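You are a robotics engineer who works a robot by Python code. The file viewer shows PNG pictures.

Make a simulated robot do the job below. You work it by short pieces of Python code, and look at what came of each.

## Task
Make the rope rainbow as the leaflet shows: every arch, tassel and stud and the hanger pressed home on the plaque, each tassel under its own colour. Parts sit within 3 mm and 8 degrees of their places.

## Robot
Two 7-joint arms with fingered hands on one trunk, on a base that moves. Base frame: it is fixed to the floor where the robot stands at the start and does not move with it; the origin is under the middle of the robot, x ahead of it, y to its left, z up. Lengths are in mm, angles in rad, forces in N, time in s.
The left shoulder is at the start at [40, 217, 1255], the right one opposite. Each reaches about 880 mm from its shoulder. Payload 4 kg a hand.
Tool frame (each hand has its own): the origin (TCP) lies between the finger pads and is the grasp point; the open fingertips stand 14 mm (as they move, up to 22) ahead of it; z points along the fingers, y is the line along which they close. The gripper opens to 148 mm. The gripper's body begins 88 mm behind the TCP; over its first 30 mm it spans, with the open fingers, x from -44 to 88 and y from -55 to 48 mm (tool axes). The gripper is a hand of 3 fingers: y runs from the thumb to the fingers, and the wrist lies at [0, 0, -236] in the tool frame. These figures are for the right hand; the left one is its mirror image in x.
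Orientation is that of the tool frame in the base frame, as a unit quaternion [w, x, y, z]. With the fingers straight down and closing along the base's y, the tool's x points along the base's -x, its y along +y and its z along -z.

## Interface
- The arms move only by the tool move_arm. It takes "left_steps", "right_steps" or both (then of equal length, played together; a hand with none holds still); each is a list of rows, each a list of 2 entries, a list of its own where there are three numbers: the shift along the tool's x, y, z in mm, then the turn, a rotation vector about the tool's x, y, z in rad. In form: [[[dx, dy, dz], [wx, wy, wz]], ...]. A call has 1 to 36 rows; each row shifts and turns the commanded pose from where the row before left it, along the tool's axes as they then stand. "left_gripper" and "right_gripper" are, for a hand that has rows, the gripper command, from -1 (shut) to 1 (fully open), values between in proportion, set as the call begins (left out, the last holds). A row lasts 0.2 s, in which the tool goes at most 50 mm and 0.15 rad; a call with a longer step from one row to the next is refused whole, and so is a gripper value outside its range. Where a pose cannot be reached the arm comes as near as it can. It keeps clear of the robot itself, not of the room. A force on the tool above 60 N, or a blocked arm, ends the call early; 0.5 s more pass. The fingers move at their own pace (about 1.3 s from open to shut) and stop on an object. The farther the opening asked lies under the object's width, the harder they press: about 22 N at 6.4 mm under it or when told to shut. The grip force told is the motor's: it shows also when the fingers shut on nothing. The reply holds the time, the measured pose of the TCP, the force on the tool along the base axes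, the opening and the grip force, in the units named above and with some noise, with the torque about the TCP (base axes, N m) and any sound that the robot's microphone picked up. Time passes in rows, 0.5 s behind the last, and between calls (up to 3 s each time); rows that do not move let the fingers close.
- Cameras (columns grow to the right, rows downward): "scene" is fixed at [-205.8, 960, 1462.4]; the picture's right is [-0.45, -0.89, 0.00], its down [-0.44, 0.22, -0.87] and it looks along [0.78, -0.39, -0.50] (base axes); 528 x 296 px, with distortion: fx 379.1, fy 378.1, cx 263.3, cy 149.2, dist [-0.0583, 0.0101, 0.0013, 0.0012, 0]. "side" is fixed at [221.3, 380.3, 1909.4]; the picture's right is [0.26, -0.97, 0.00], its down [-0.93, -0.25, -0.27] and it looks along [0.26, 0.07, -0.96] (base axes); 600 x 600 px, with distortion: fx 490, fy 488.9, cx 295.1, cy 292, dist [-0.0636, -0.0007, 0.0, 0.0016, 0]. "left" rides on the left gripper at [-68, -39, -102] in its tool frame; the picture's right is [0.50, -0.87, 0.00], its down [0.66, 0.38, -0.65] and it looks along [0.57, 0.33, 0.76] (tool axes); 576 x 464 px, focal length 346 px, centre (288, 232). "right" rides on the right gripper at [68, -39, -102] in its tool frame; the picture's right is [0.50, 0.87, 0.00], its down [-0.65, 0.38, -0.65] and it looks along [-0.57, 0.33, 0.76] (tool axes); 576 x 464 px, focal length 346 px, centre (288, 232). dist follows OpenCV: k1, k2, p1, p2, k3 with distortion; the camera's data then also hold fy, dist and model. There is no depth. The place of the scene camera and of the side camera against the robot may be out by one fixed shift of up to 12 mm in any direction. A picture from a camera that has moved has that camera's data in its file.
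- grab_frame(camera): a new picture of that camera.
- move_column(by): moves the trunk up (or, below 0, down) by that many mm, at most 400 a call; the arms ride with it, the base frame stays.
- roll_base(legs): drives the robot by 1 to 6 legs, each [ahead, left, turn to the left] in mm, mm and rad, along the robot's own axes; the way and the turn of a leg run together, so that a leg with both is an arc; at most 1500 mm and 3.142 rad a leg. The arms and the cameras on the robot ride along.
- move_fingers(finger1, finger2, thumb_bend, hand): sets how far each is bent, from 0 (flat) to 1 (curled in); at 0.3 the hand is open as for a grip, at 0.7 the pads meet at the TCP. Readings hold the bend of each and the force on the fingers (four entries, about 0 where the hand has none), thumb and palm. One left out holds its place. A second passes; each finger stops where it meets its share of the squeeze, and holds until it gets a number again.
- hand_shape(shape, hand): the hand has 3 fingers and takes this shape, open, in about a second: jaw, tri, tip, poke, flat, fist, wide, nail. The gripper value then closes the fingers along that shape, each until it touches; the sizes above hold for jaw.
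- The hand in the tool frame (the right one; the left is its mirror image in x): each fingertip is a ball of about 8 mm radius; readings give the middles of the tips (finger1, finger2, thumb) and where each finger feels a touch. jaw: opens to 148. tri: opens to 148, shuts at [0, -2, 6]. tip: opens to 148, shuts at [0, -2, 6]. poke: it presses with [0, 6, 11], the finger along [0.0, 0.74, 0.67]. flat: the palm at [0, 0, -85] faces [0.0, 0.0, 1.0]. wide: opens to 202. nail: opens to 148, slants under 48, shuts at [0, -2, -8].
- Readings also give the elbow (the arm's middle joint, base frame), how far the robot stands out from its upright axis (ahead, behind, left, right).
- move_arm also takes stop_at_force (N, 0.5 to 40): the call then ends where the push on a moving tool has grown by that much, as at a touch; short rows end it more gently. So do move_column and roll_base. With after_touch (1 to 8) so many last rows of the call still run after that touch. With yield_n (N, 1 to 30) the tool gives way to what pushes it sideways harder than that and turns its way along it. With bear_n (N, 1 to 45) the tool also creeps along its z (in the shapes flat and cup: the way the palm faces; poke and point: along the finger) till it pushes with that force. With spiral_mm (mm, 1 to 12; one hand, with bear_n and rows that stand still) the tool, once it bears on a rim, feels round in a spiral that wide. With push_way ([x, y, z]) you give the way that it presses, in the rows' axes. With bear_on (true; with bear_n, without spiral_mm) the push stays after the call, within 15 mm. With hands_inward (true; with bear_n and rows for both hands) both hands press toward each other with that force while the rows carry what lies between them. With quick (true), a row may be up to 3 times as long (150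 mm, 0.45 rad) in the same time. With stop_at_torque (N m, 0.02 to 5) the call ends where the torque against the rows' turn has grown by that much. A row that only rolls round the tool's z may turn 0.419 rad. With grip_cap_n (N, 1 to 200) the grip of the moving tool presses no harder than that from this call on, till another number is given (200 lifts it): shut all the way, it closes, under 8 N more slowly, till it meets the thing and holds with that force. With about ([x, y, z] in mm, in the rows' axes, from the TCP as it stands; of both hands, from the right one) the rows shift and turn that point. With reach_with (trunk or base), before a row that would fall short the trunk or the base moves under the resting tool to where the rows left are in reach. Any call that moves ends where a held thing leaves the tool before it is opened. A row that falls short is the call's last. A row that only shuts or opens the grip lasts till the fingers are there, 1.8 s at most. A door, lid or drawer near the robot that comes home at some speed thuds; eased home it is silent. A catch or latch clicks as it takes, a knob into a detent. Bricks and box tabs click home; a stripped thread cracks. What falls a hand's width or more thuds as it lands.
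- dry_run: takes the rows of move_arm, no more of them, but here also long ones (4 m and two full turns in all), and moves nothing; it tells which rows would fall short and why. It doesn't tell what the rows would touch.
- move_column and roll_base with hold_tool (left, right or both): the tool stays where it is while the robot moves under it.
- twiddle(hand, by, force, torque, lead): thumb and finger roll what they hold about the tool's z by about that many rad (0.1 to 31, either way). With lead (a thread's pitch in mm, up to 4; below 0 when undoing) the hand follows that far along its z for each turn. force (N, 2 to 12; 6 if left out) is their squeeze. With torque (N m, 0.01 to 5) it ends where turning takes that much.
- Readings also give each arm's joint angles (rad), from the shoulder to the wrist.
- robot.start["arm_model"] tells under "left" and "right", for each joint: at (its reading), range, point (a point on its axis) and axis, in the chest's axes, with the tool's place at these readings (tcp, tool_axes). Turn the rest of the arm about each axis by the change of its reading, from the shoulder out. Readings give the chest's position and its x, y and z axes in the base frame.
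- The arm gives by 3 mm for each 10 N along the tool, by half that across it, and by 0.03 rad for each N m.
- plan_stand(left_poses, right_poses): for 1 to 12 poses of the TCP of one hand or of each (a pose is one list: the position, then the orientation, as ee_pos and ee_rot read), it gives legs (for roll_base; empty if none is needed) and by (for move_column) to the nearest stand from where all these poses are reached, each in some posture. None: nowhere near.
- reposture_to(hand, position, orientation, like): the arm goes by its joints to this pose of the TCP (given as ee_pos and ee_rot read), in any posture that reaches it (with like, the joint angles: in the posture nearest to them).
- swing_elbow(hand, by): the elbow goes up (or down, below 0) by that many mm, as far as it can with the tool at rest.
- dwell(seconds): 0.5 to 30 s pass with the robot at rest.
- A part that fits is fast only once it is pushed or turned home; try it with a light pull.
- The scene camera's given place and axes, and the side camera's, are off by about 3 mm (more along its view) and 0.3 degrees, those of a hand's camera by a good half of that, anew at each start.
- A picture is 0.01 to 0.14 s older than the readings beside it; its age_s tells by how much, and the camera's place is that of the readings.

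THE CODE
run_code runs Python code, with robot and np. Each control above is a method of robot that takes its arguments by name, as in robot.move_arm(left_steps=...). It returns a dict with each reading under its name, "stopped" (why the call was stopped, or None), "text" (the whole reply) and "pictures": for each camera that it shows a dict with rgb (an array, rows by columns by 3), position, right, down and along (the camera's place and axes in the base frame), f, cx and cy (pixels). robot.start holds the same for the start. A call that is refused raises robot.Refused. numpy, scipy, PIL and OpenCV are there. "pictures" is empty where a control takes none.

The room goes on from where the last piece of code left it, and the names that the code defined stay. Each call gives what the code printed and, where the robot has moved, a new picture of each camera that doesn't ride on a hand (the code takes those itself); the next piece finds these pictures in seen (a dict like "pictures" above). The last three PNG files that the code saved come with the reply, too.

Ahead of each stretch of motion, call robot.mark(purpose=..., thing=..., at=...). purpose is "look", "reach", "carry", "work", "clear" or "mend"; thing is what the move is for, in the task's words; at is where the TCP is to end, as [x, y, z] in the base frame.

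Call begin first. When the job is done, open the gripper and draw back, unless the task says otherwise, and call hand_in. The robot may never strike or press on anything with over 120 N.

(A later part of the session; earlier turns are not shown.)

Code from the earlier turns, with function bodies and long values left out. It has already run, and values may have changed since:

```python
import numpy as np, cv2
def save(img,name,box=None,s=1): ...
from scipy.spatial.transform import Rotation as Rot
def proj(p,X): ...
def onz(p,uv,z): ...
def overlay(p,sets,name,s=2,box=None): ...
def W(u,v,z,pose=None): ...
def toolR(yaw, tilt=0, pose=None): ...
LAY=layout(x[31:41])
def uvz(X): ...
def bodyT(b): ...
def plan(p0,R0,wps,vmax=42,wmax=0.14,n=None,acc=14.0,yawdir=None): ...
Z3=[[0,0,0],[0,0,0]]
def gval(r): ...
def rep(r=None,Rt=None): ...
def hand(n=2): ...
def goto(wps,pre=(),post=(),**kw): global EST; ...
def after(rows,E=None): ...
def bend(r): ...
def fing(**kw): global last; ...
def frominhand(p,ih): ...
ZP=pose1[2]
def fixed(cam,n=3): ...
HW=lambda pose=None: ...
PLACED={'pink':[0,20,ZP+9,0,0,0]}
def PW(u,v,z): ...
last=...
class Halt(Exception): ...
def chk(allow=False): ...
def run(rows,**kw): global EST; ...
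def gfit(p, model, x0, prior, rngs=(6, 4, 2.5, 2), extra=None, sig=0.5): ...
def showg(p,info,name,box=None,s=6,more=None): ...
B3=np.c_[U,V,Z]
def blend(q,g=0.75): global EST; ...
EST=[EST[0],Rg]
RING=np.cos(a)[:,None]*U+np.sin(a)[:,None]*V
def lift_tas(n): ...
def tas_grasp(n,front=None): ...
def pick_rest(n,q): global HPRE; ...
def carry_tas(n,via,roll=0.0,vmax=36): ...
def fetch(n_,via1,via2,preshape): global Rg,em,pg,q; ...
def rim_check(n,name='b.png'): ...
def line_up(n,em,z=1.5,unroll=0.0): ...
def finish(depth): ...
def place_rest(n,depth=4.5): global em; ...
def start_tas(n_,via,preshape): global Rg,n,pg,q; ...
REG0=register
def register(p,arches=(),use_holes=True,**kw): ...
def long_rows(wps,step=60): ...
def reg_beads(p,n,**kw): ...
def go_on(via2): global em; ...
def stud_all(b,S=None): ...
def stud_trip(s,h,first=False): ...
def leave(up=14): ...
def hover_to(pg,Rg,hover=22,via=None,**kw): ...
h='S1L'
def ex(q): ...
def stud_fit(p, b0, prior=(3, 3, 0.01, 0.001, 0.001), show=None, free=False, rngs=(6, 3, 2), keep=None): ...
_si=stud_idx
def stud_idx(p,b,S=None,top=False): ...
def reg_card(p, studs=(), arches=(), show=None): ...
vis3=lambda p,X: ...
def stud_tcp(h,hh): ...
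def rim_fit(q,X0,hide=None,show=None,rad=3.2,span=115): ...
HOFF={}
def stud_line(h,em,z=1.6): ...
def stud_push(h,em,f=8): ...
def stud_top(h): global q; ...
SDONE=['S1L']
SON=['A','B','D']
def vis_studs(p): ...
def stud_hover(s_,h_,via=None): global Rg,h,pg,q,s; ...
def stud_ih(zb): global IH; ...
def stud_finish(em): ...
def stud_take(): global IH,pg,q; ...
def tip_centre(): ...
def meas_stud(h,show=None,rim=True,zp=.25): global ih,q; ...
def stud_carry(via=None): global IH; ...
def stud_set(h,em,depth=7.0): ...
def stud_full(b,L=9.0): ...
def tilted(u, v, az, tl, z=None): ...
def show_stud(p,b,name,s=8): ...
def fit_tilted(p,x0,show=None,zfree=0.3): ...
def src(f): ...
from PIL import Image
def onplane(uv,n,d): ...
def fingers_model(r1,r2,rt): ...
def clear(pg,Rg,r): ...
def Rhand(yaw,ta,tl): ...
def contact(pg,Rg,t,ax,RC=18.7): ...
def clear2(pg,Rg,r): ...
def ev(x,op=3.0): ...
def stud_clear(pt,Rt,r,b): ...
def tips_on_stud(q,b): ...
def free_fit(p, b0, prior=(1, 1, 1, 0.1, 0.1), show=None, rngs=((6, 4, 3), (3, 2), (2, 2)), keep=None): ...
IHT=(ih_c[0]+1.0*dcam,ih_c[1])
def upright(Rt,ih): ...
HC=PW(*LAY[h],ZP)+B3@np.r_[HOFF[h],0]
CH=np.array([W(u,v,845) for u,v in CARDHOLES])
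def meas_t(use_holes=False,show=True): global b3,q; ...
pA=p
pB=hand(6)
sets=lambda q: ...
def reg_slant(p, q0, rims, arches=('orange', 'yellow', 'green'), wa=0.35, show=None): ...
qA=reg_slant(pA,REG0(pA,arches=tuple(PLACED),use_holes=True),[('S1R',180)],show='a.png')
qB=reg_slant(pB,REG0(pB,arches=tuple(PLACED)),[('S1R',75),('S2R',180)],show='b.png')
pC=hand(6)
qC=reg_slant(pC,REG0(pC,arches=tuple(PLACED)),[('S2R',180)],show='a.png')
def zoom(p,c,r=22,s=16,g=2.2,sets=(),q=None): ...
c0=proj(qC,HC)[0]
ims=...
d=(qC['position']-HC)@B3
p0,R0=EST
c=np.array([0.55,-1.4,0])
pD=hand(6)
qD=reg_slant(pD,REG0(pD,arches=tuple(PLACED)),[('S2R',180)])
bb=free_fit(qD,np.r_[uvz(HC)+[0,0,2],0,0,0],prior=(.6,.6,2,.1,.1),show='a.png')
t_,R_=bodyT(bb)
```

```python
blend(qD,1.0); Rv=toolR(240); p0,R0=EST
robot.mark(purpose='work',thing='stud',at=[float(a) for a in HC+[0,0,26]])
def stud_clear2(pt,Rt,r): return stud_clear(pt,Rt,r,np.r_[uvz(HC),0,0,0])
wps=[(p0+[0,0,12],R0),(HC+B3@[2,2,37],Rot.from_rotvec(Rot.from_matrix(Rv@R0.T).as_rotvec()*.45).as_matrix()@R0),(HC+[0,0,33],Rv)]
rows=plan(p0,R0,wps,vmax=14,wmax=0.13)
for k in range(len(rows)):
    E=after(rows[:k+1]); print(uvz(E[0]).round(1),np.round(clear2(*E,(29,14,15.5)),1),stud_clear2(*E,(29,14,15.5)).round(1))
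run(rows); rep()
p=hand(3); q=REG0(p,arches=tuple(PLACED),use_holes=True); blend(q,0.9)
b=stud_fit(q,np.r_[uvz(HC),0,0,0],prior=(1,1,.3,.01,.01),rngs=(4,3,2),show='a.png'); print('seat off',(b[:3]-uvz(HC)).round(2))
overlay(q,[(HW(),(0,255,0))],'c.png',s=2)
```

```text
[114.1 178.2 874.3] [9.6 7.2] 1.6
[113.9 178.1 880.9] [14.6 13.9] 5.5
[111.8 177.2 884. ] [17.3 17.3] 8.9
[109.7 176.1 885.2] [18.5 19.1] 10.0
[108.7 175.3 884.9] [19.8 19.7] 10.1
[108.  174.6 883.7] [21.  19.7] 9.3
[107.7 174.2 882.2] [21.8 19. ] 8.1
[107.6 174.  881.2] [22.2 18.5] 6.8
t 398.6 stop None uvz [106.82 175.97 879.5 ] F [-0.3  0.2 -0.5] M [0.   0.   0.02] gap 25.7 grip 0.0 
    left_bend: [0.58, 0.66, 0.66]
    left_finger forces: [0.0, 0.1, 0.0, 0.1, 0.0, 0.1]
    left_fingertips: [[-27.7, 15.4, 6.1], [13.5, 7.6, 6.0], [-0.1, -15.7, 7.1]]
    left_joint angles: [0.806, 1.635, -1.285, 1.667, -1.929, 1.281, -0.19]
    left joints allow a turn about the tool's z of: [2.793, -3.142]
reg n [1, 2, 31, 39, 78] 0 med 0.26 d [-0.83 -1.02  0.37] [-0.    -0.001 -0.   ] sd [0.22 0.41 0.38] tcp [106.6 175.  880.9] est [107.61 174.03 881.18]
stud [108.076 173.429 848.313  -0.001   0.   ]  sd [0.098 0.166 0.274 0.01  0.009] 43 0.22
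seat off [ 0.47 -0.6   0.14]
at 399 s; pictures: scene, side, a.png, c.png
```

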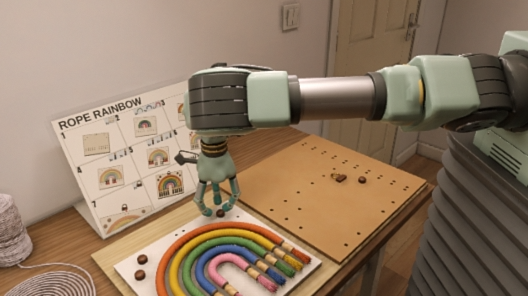

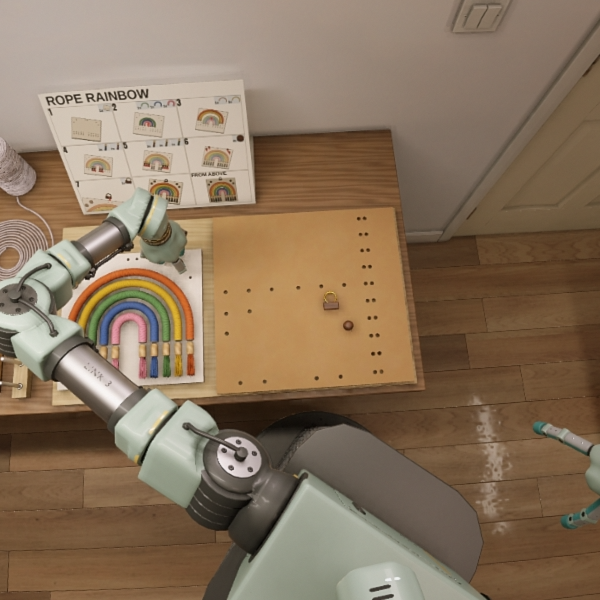

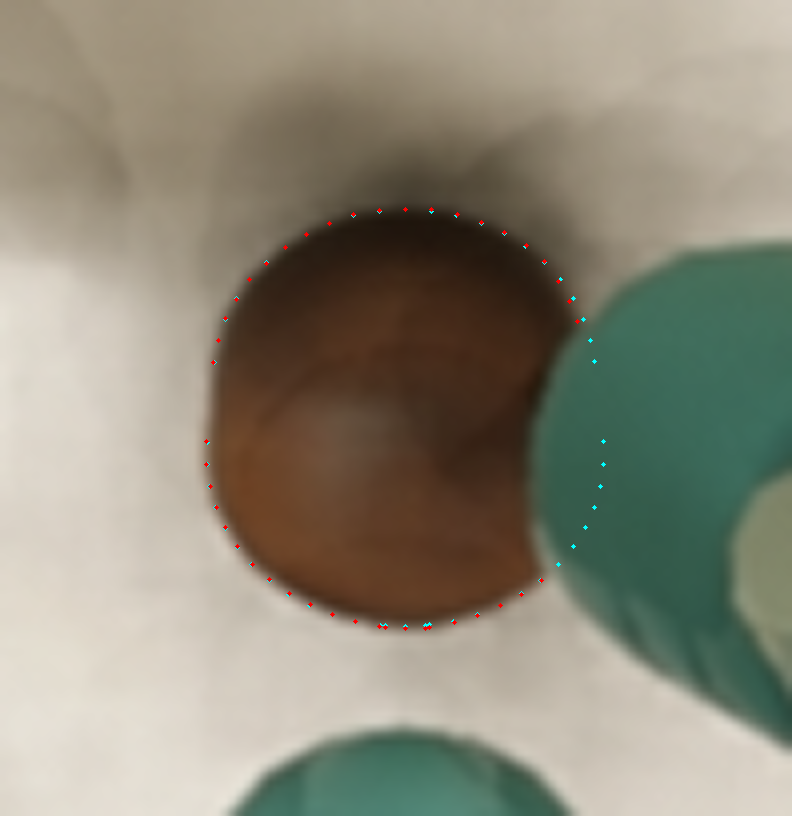

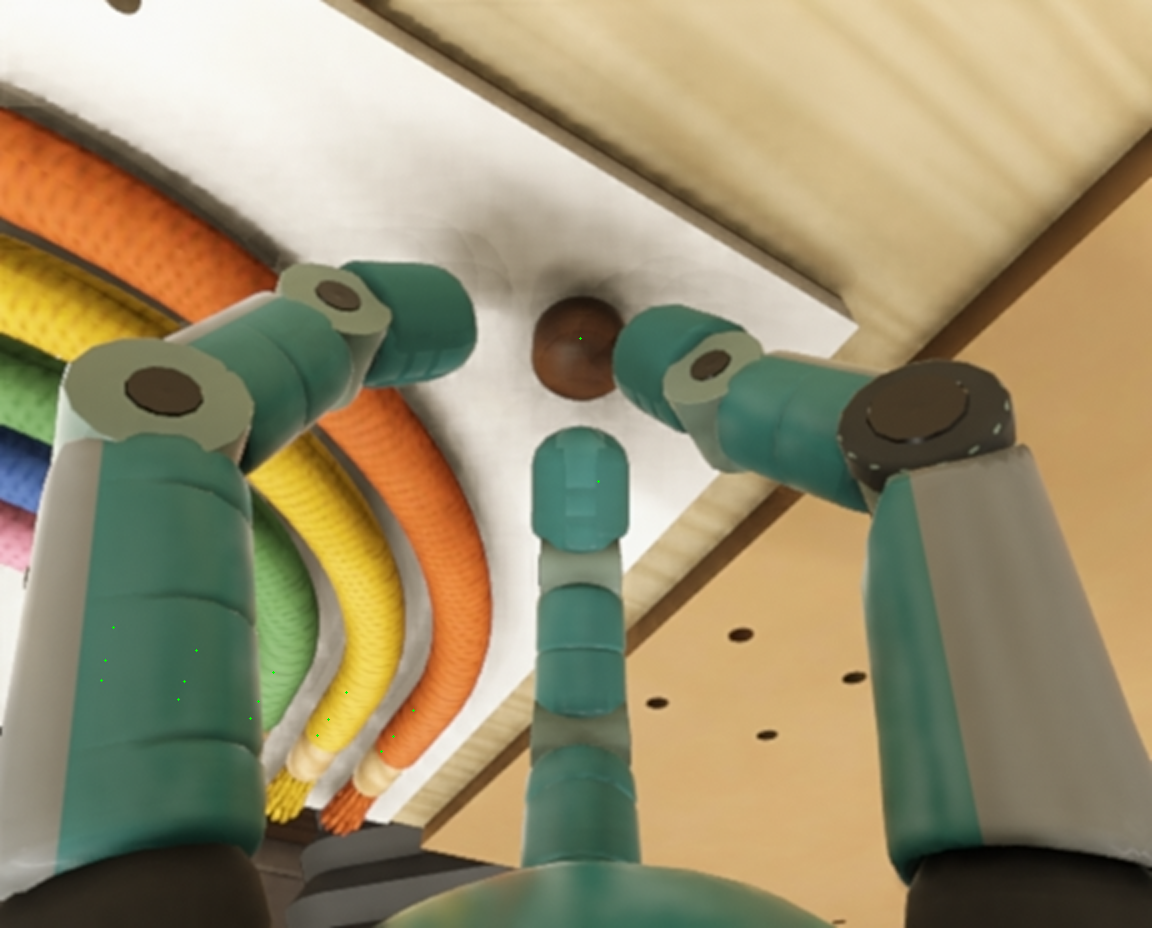

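```python
R0=EST[1]; top=W(b[0],b[1],ZP+12+14)
goto([(top+[0,0,4],R0),(top+[0,0,-7],R0)],n=6,pre=[Z3]*2,left_gripper=gval(9),stop_at_force=8); rep()
if 'snap' in last['text']: SDONE.append(h)
print(SDONE,SON)
```

```text
t 400.6 stop stopped in row 7 (left hand): the force on the tool changed by as much as was asked; the commanded pose now lies on the row's line, as far along as the tool got uvz [108.35 173.65 876.  ] F [ 0.2 -1.6  2.2] M [-0.07 -0.01  0.  ] gap 0.3 grip 3.1 
    left_bend: [0.69, 0.69, 0.7]
    left_finger forces: [0.0, 0.0, 0.1, 0.0, 0.0, 0.0]
    left_fingertips: [[-7.9, 5.2, 7.7], [5.1, 5.1, 7.9], [-0.2, -6.7, 7.2]]
    left_joint angles: [0.798, 1.63, -1.286, 1.667, -1.927, 1.271, -0.18]
    left joints allow a turn about the tool's z of: [2.793, -3.142]
    heard: snap
    stopped in row 7 (left hand): the force on the tool changed by as much as was asked; the commanded pose now lies on the row's line, as far along as the tool got
['S1L', 'S2L', 'S1R'] ['D']
at 401 s; pictures: scene, side
```

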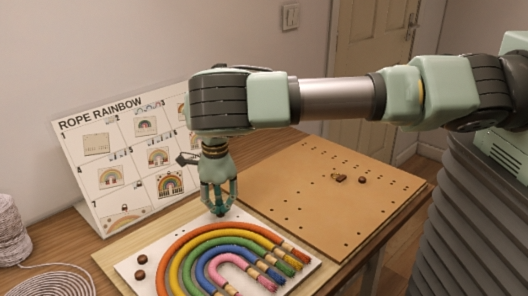

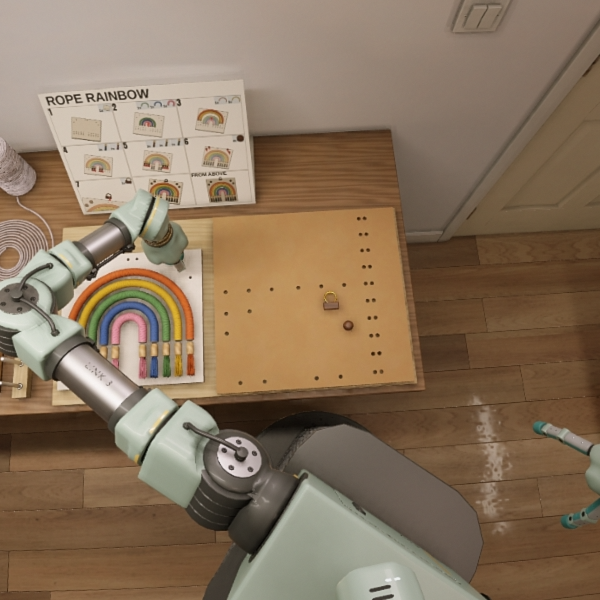

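```python
def stud_top(h):
    global q
    c=PW(*LAY[h],ZP)+B3@np.r_[HOFF.get(h,[0,0]),0]; R0=EST[1]
    run([Z3]*2,left_gripper=gval(21)); print('let go',last['stopped'],last['left_grip_force'],last['left_finger forces'])
    if max(last['left_finger forces'])>2.5: raise Halt('still holding')
    for k in range(2):
        p0=EST[0]; goto([(np.r_[p0[:2],ZP+12+14+4.5],R0)],n=3)
        if not(last['stopped'] and 'left the tool' in last['stopped']): break
    chk(); p=hand(2); q=REG0(p,arches=tuple(PLACED)); blend(q,0.9)
    b=stud_fit(q,np.r_[uvz(c),0,0,0],prior=(1,1,.3,.01,.01),rngs=(4,3,2),show='a.png'); print('seat off',(b[:3]-uvz(c)).round(2))
    if np.linalg.norm(b[:3]-uvz(c))>1.8: raise Halt('seat')
    R0=EST[1]; top=W(b[0],b[1],ZP+12+14)
    if EST[0][2]<top[2]+1.5: raise Halt('too low to shut')
    goto([(top+[0,0,max(3,EST[0][2]-top[2]-1)],R0),(top+[0,0,-7],R0)],n=6,pre=[Z3],left_gripper=gval(9),stop_at_force=8); rep()
    return 'snap' in last['text']
b=stud_hover('D','S2R')
overlay(q,[(CH,(0,255,0))],'c.png',s=2); HD=q
```

```text
t 405.1 stop None uvz [480.55   3.36 880.1 ] F [-0.2  0.2  0.1] M [-0.03  0.    0.01] gap 30.0 grip 0.1 rot [0.    0.    0.001]
    left_bend: [0.62, 0.62, 0.62]
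    left_finger forces: [0.0, 0.1, 0.0, 0.1, 0.0, 0.1]
    left_fingertips: [[-20.0, 11.0, 6.7], [20.1, 11.2, 5.8], [0.0, -22.9, 5.3]]
    left_joint angles: [1.023, 0.808, -1.309, 2.14, -2.637, 2.016, 0.724]
    left joints allow a turn about the tool's z of: [4.363, -2.443]
card reg holes 5 n 41 med 0.27 d [0.58 0.   1.67] sd [0.31 0.29 0.24] tcp [480.15   3.14 881.67] est [481.    4.1 881.9]
stud [480.865   4.193 845.     -0.     -0.   ]  sd [0.057 0.056 0.01  0.001 0.001] 50 0.32
at 405 s; pictures: scene, side, a.png, c.png
```

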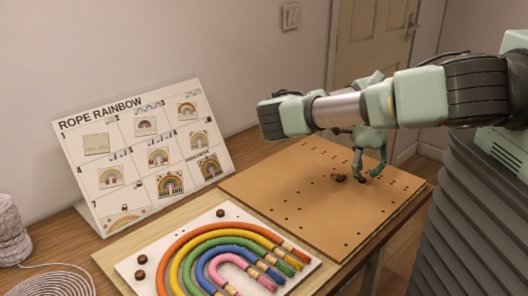

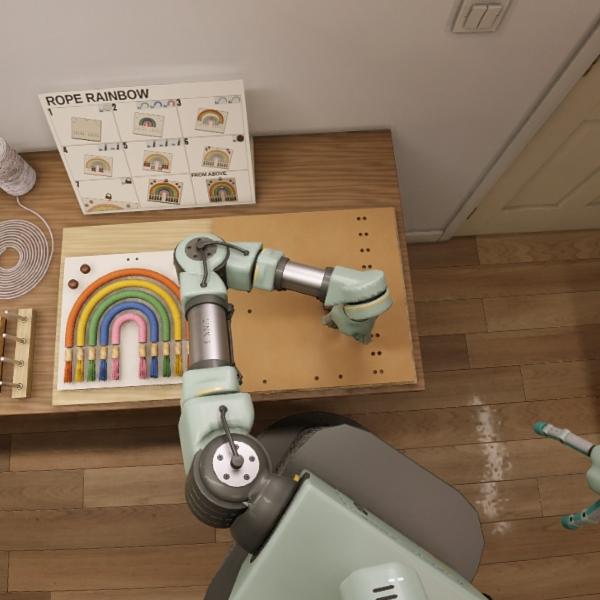

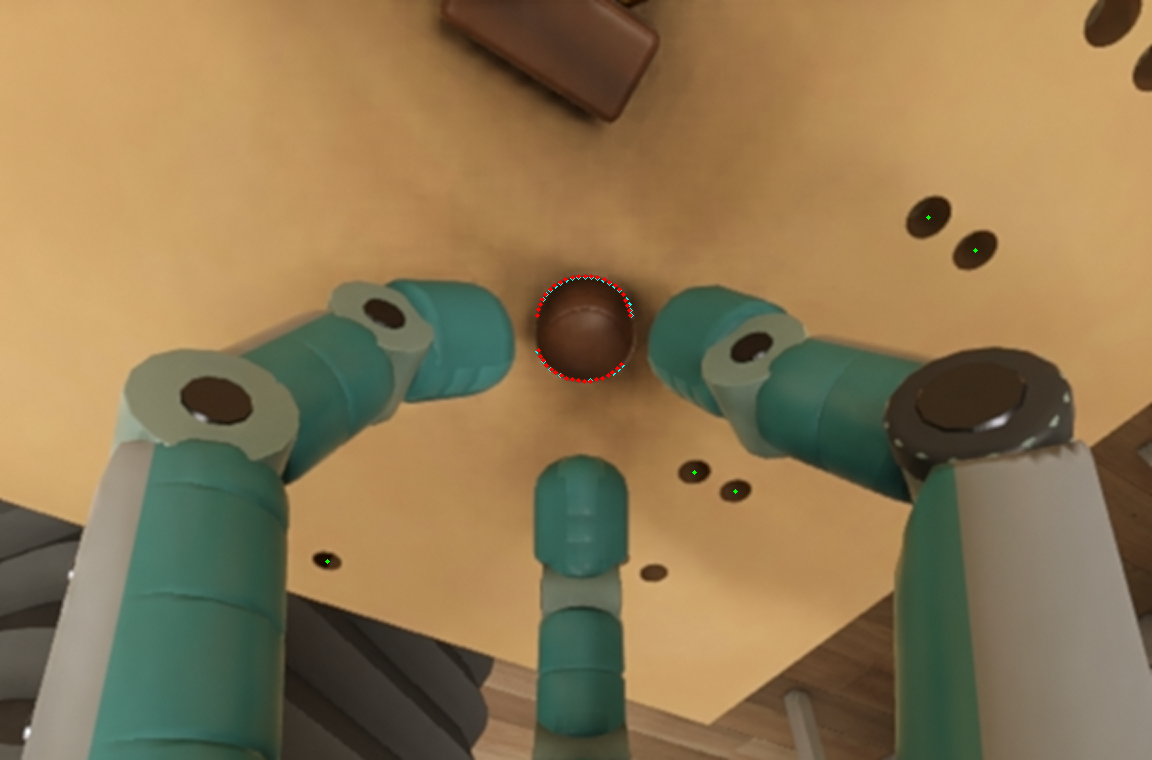

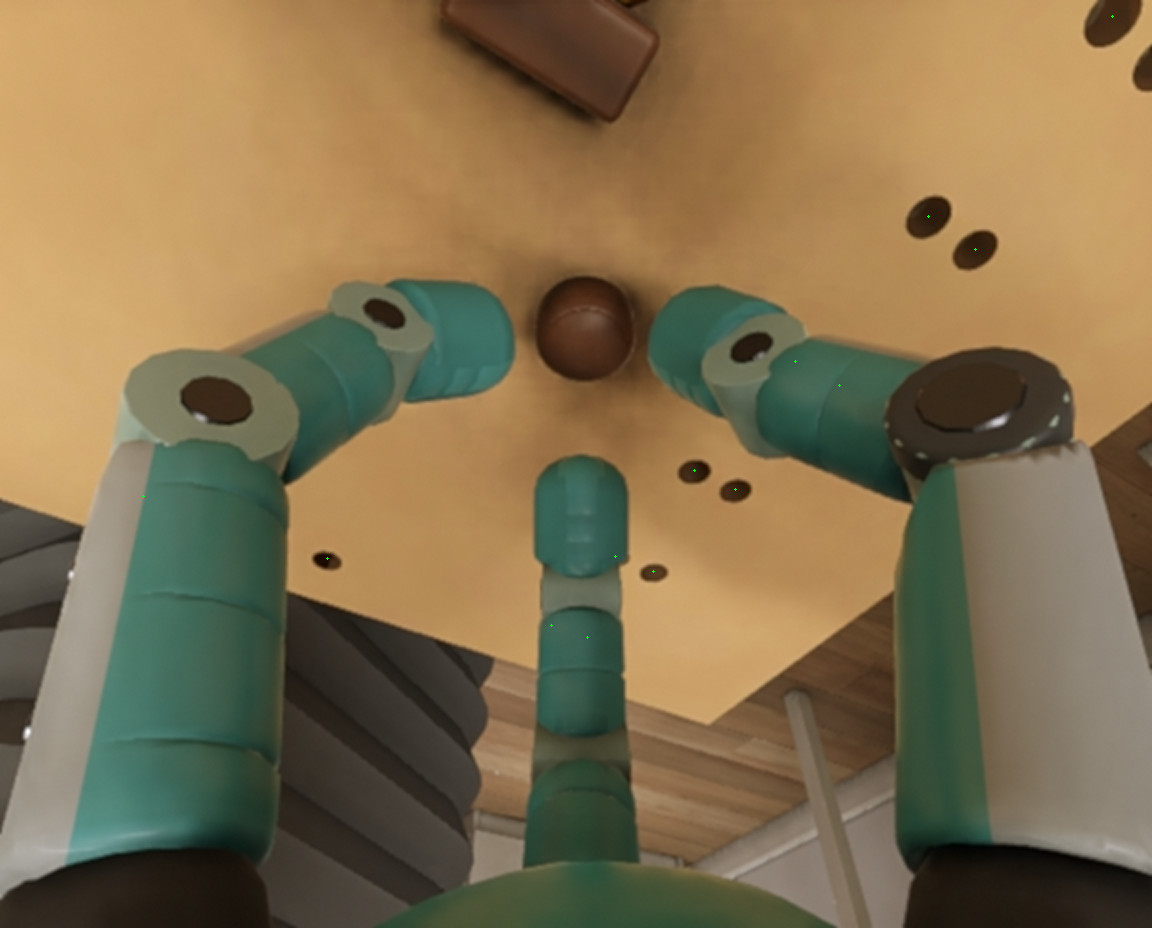

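```python
stud_take()
em=stud_carry()
```

```text
card reg holes 4 n 36 med 0.44 d [-0.33 -0.52  0.94] sd [0.26 0.26 0.22] tcp [481.96   5.51 860.08] est [481.4    4.79 859.9 ]
stud [480.793   4.312 845.     -0.      0.   ]  sd [0.059 0.057 0.01  0.001 0.001] 51 0.53
in tool [-0.36  1.63 15.08]
t 407.9 stop None uvz [482.09   6.64 858.  ] F [-0.2 -0.   0.1] M [-0.01 -0.03 -0.03] gap 18.6 grip 9.3 
    left_mean force: [-0.03, -0.02, 0.36]
    left_bend: [0.66, 0.65, 0.65]
    left_finger forces: [7.7, 7.9, 0.0, 0.0, 7.8, 0.1]
    left_fingertips: [[-13.1, 8.2, 5.1], [14.7, 8.4, 4.9], [0.2, -15.4, 6.0]]
    left_touch: [[-8.6, 5.6, 6.3], [11.6, 5.8, 6.7], [0.6, -10.0, 6.0]]
    left_joint angles: [0.983, 0.798, -1.319, 2.098, -2.66, 1.969, 0.723]
    left joints allow a turn about the tool's z of: [4.363, -2.443]
stud [483.006   4.716 844.45    0.002   0.001]  sd [0.084 0.071 0.01  0.001 0.001] 26 0.38
IH [ 1.15  0.58 14.68]
rows 11
t 411.5 stop stopped in row 11 (left hand): the held thing left the tool; the commanded pose is now the measured one uvz [153.36 132.55 902.5 ] F [0.6 0.8 0.8] M [-0.02  0.04 -0.01] gap 2.9 grip 0.1 
    left_bend: [0.69, 0.68, 0.69]
    left_finger forces: [0.0, 0.0, 0.0, 0.0, 0.0, 0.1]
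    left_fingertips: [[-8.2, 4.8, 6.1], [9.7, 5.3, 5.9], [-0.2, -10.4, 5.9]]
    left_joint angles: [0.764, 1.67, -1.201, 1.918, -2.032, 1.342, 0.04]
    left joints allow a turn about the tool's z of: [2.967, -2.967]
    stopped in row 11 (left hand): the held thing left the tool; the commanded pose is now the measured one
Traceback (most recent call last):
  File "code195", line 2, in <module>
    em=stud_carry()
  File "code164", line 30, in stud_carry
    pe,Re=stud_tcp(h,18.5); carry(pe,Re,via=via,up=10,vmax=40)
                            ~~~~~^^^^^^^^^^^^^^^^^^^^^^^^^^^^^
  File "code132", line 12, in carry
    print('rows',len(rows)); run(rows,**kw); chk(); rep(Rt=Re)
                                             ~~~^^
  File "code57", line 5, in chk
    if bad or (last['stopped'] and not allow): rep(); raise Halt(str(last['stopped'])+str(bad))
                                                      ^^^^^^^^^^^^^^^^^^^^^^^^^^^^^^^^^^^^^^^^^
Halt: stopped in row 11 (left hand): the held thing left the tool; the commanded pose is now the measured one[]
at 412 s; pictures: scene, side, b.png
```

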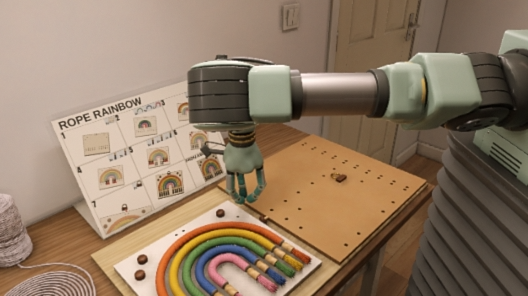

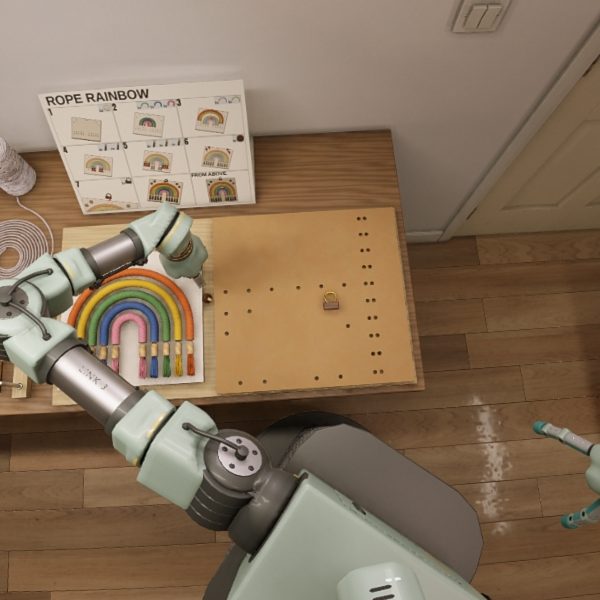

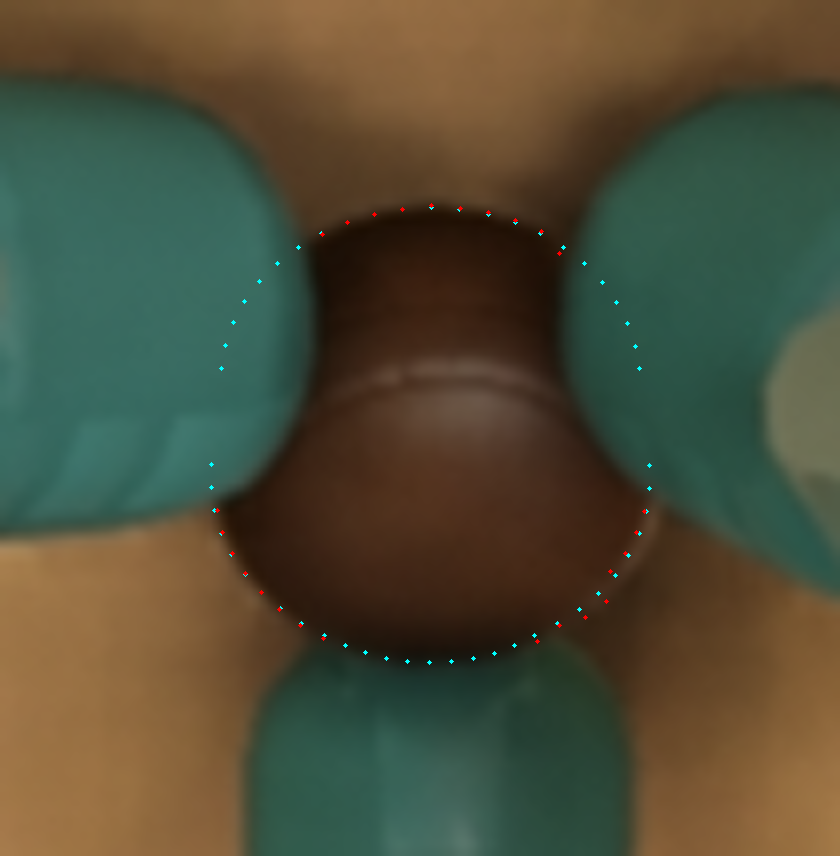

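```python
p=hand(4); q=REG0(p,arches=tuple(PLACED),use_holes=True); blend(q,0.9); HF=q
overlay(q,[(HW(),(0,255,0)),(CH,(0,255,0))],'c.png',s=2)
ps=fixed('side',6); pc=fixed('scene',6)
save(ps['rgb'],'a.png',box=(177,268,237,328),s=12); save(pc['rgb'],'b.png',box=(235,190,295,250),s=12)
print(uvz(onz(ps,np.array([[207.,298]]),845)))
```

```text
reg n [7, 35, 47, 1, 40] 1 med 0.29 d [-0.19 -0.19  0.59] [-0.001 -0.001 -0.003] sd [0.15 0.3  0.35] tcp [153.24 132.2  903.14] est [153.36 132.55 902.5 ]
[[171.223  87.882 845.   ]]
at 412 s; pictures: c.png, a.png, b.png
```

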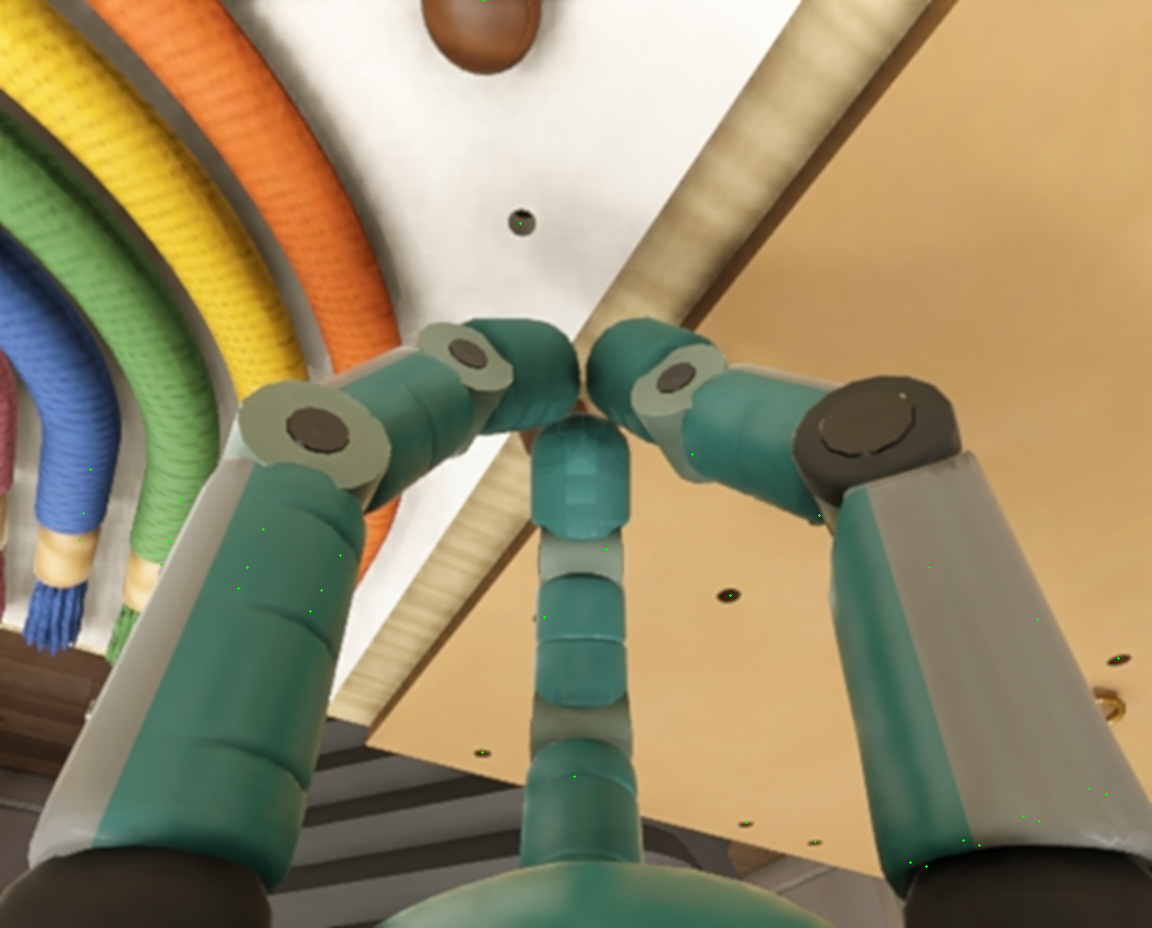

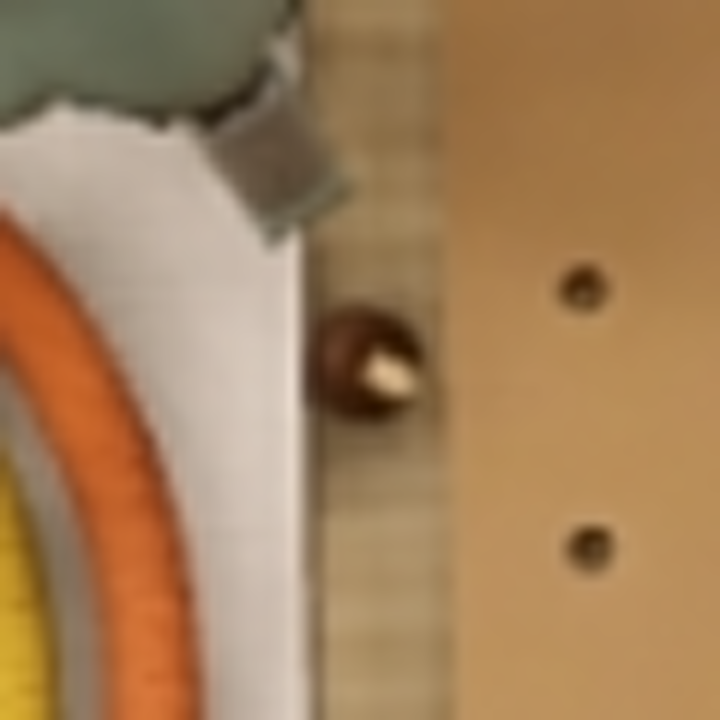

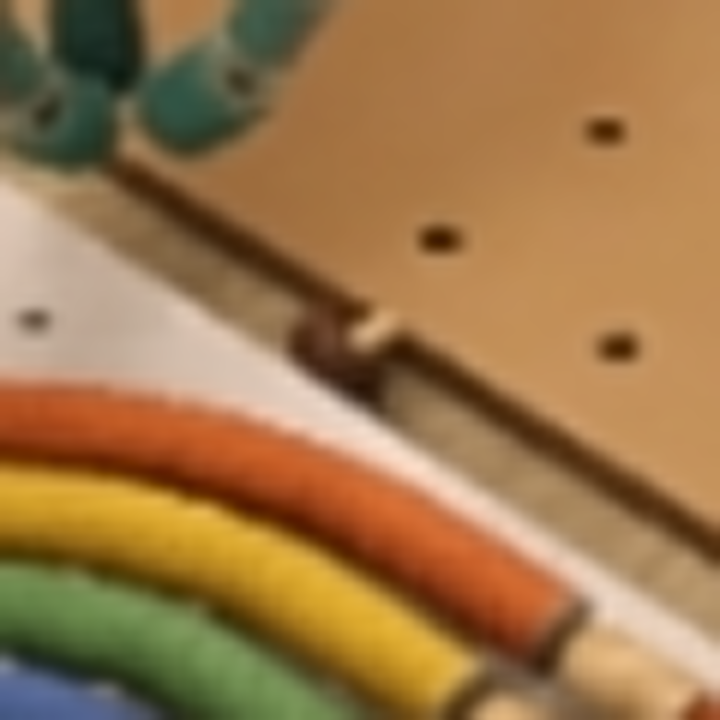

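```python
robot.mark(purpose='mend',thing='stud',at=[float(a) for a in W(171,88,862)])
run([Z3]*3,left_gripper=gval(34)); rep()
p=hand(6); q=REG0(p,arches=tuple(PLACED),use_holes=True); blend(q,0.9); HF=q
c0=proj(q,W(171,88,845))[0].astype(int); save(p['rgb'],'a.png',box=(c0[0]-45,c0[1]-45,c0[0]+45,c0[1]+45),s=10); print(c0)
overlay(q,[(HW(),(0,255,0)),(CH,(0,255,0))],'c.png',s=2)
for P_ in (q,ps,pc): print(uvz(P_['position']).round(0))
```

```text
t 413.5 stop None uvz [153.85 131.53 901.2 ] F [-0.5  0.7  0.1] M [-0.03 -0.01 -0.01] gap 51.7 grip 0.1 
    left_mean force: [0.22, -0.09, 0.04]
    left_bend: [0.56, 0.56, 0.56]
    left_finger forces: [0.0, 0.1, 0.0, 0.1, 0.0, 0.1]
    left_fingertips: [[-29.2, 16.7, 5.8], [29.4, 17.8, 6.2], [0.4, -34.0, 5.9]]
    left_joint angles: [0.764, 1.67, -1.201, 1.922, -2.032, 1.342, 0.042]
    left joints allow a turn about the tool's z of: [2.967, -2.967]
reg n [7, 7, 16, 15, 64] 1 med 0.33 d [ 1.45 -0.18  0.87] [-0.    -0.001 -0.002] sd [0.19 0.29 0.37] tcp [153.87 131.3  902.99] est [153.25 132.23 903.08]
[276 211]
[ 113.  200. 1006.]
[ 351. -202. 1907.]
[-336. -416. 1451.]
at 414 s; pictures: scene, side, a.png, c.png
```

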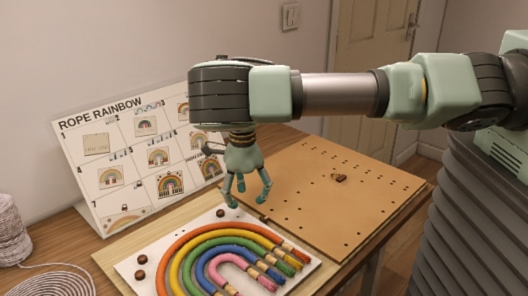

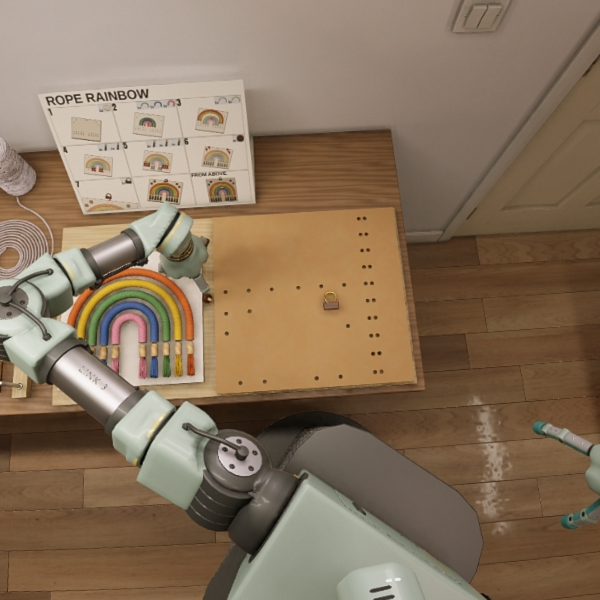

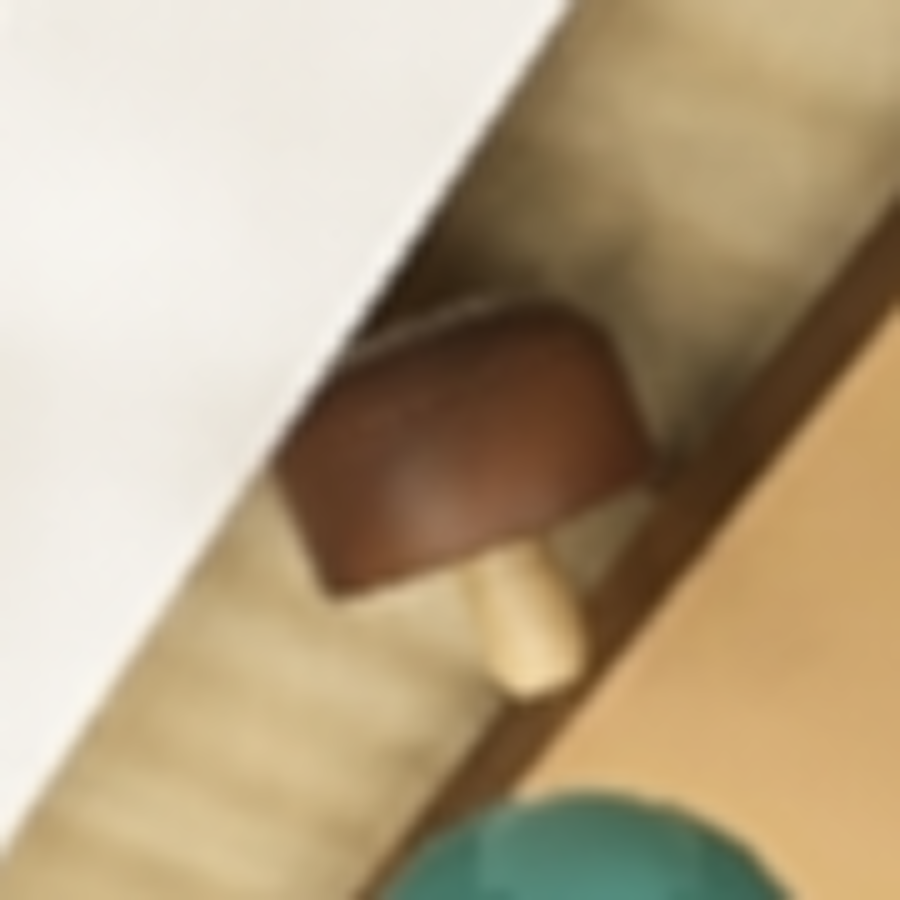

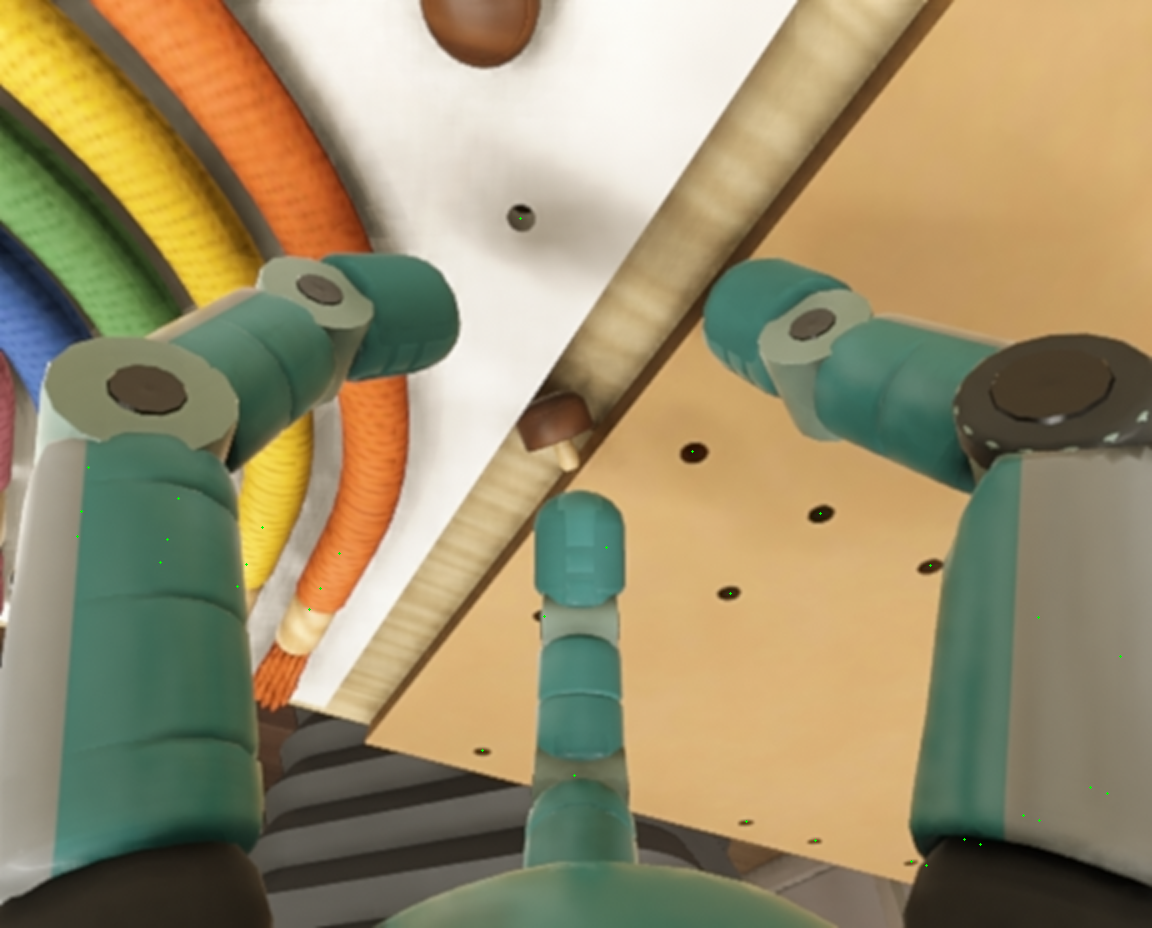

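```python
def pose_d(c,az,d):
    # c: centre of the head (5.6 up the axis); peg points toward az, d from straight up
    pegd=np.array([np.sin(d)*np.cos(az),np.sin(d)*np.sin(az),np.cos(d)]); a=-pegd
    w=np.cross([0,0,1.],a); rv=w/np.linalg.norm(w)*np.arccos(a[2])
    return np.r_[np.array(c)-5.6*a,rv]
def peg_sil(p,b):
    t,Rm=bodyT(b); a=Rm[:,2]; v=p['position']-t; v/=np.linalg.norm(v); n=np.cross(a,v); n/=np.linalg.norm(n); m=np.cross(n,v); m*=-np.sign(m@a)
    hs=np.array([-2.5,-4,-5.5,-7]); X=np.r_[t+hs[:,None]*a+2.5*n,t+hs[:,None]*a-2.5*n]; T=np.tile(a,(8,1)); C=np.r_[t+hs[:,None]*a,t+hs[:,None]*a]
    return X,T,C
def side_sil(p,b):
    t,Rm=bodyT(b); a=Rm[:,2]; v=p['position']-t; n=np.cross(a,v); n/=np.linalg.norm(n)
    hs=np.array([1.5,3,4.5,6,7]); return np.r_[t+hs[:,None]*a+10.7*n,t+hs[:,None]*a-10.7*n],np.tile(a,(10,1)),np.r_[t+hs[:,None]*a,t+hs[:,None]*a]
def fit_d(ps_,x0,prior=(3,3,1.5,.3,.15),show=None,keep=None,peg=True,rr=((5,3),(3,2),(2,1.5))):
    p=ps_; x=np.array(x0,float); x0=x.copy(); prior=np.array(prior,float); mk=lambda x:pose_d(x[:3],x[3],x[4])
    for rg in rr:
        idx=_si(p,mk(x),None,False); xs=x.copy()
        def parts(x):
            b=mk(x); L=[tuple(a[idx] for a in stud_all(b)),side_sil(p,b)]+([peg_sil(p,b)] if peg else [])
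            return tuple(np.concatenate([l[i] for l in L]) for i in range(3))
        kk=np.ones(len(parts(x)[0]),bool) if keep is None else keep(parts(x)[0])
        dx,sd,info=gfit(p,lambda d:(p,)+tuple(a[kk] for a in parts(xs+d)),np.zeros(5),prior*1e3,rngs=rg,extra=lambda d:(xs+d-x0)/prior); x=xs+dx
    print('centre',x[:3].round(2),'peg az',np.degrees(x[3]).round(1)%360,'d',np.degrees(x[4]).round(1),'sd',sd.round(3),info['n'],info['med'])
    if show: showg(p,info,show)
    return x,mk(x)
def not_hidden(p):
    def k(X):
        o=uvz(p['position']); Y=np.array([uvz(x) for x in X]); s_=(ZP-Y[:,2])/(o[2]-Y[:,2]); return (Y[:,2]>ZP)|((Y[:,0]+s_*(o[0]-Y[:,0]))>161.0)
    return k
px=lambda x,y:np.array([[c0[0]-45+(x+.5)/10-.5,c0[1]-45+(y+.5)/10-.5]])
print('head',uvz(onz(HF,px(462,432),846.5)),'plaque edge',uvz(onz(HF,px(565,5),ZP)),uvz(onz(HF,px(5,862),ZP)),'card top edge',uvz(onz(HF,px(895,318),845)),uvz(onz(HF,px(520,795),845)))
for z in(835,836,837): print('card foot',z,uvz(onz(HF,px(895,205),z)),uvz(onz(HF,px(362,890),z)))
xd,bd=fit_d(HF,[171,89,846.5,np.radians(325),np.radians(55)],show='a.png',keep=not_hidden(HF))
X,T,C,Xp=stud_full(bd)
for P_,nm in((ps,'b.png'),(pc,'c.png')):
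    c=proj(P_,W(*xd[:3]))[0].astype(int); overlay(P_,[(X,(0,255,255)),(Xp,(255,0,0))],nm,s=24,box=(c[0]-15,c[1]-15,c[0]+15,c[1]+15))
```

```text
head [[169.473  90.822 846.5  ]] plaque edge [[159.913 119.024 848.178]] [[160.544  47.048 848.178]] card top edge [[187.25  109.384 845.   ]] [[187.418  66.19  845.   ]]
card foot 835 [[187.291 110.543 835.   ]] [[187.047  44.415 835.   ]]
card foot 836 [[186.859 111.064 836.   ]] [[186.617  45.323 836.   ]]
card foot 837 [[186.427 111.585 837.   ]] [[186.187  46.23  837.   ]]
centre [170.42  88.44 844.13] peg az 323.8 d 60.5 sd [0.401 0.755 1.105 0.011 0.009] 57 0.26
at 414 s; pictures: a.png, b.png, c.png
```

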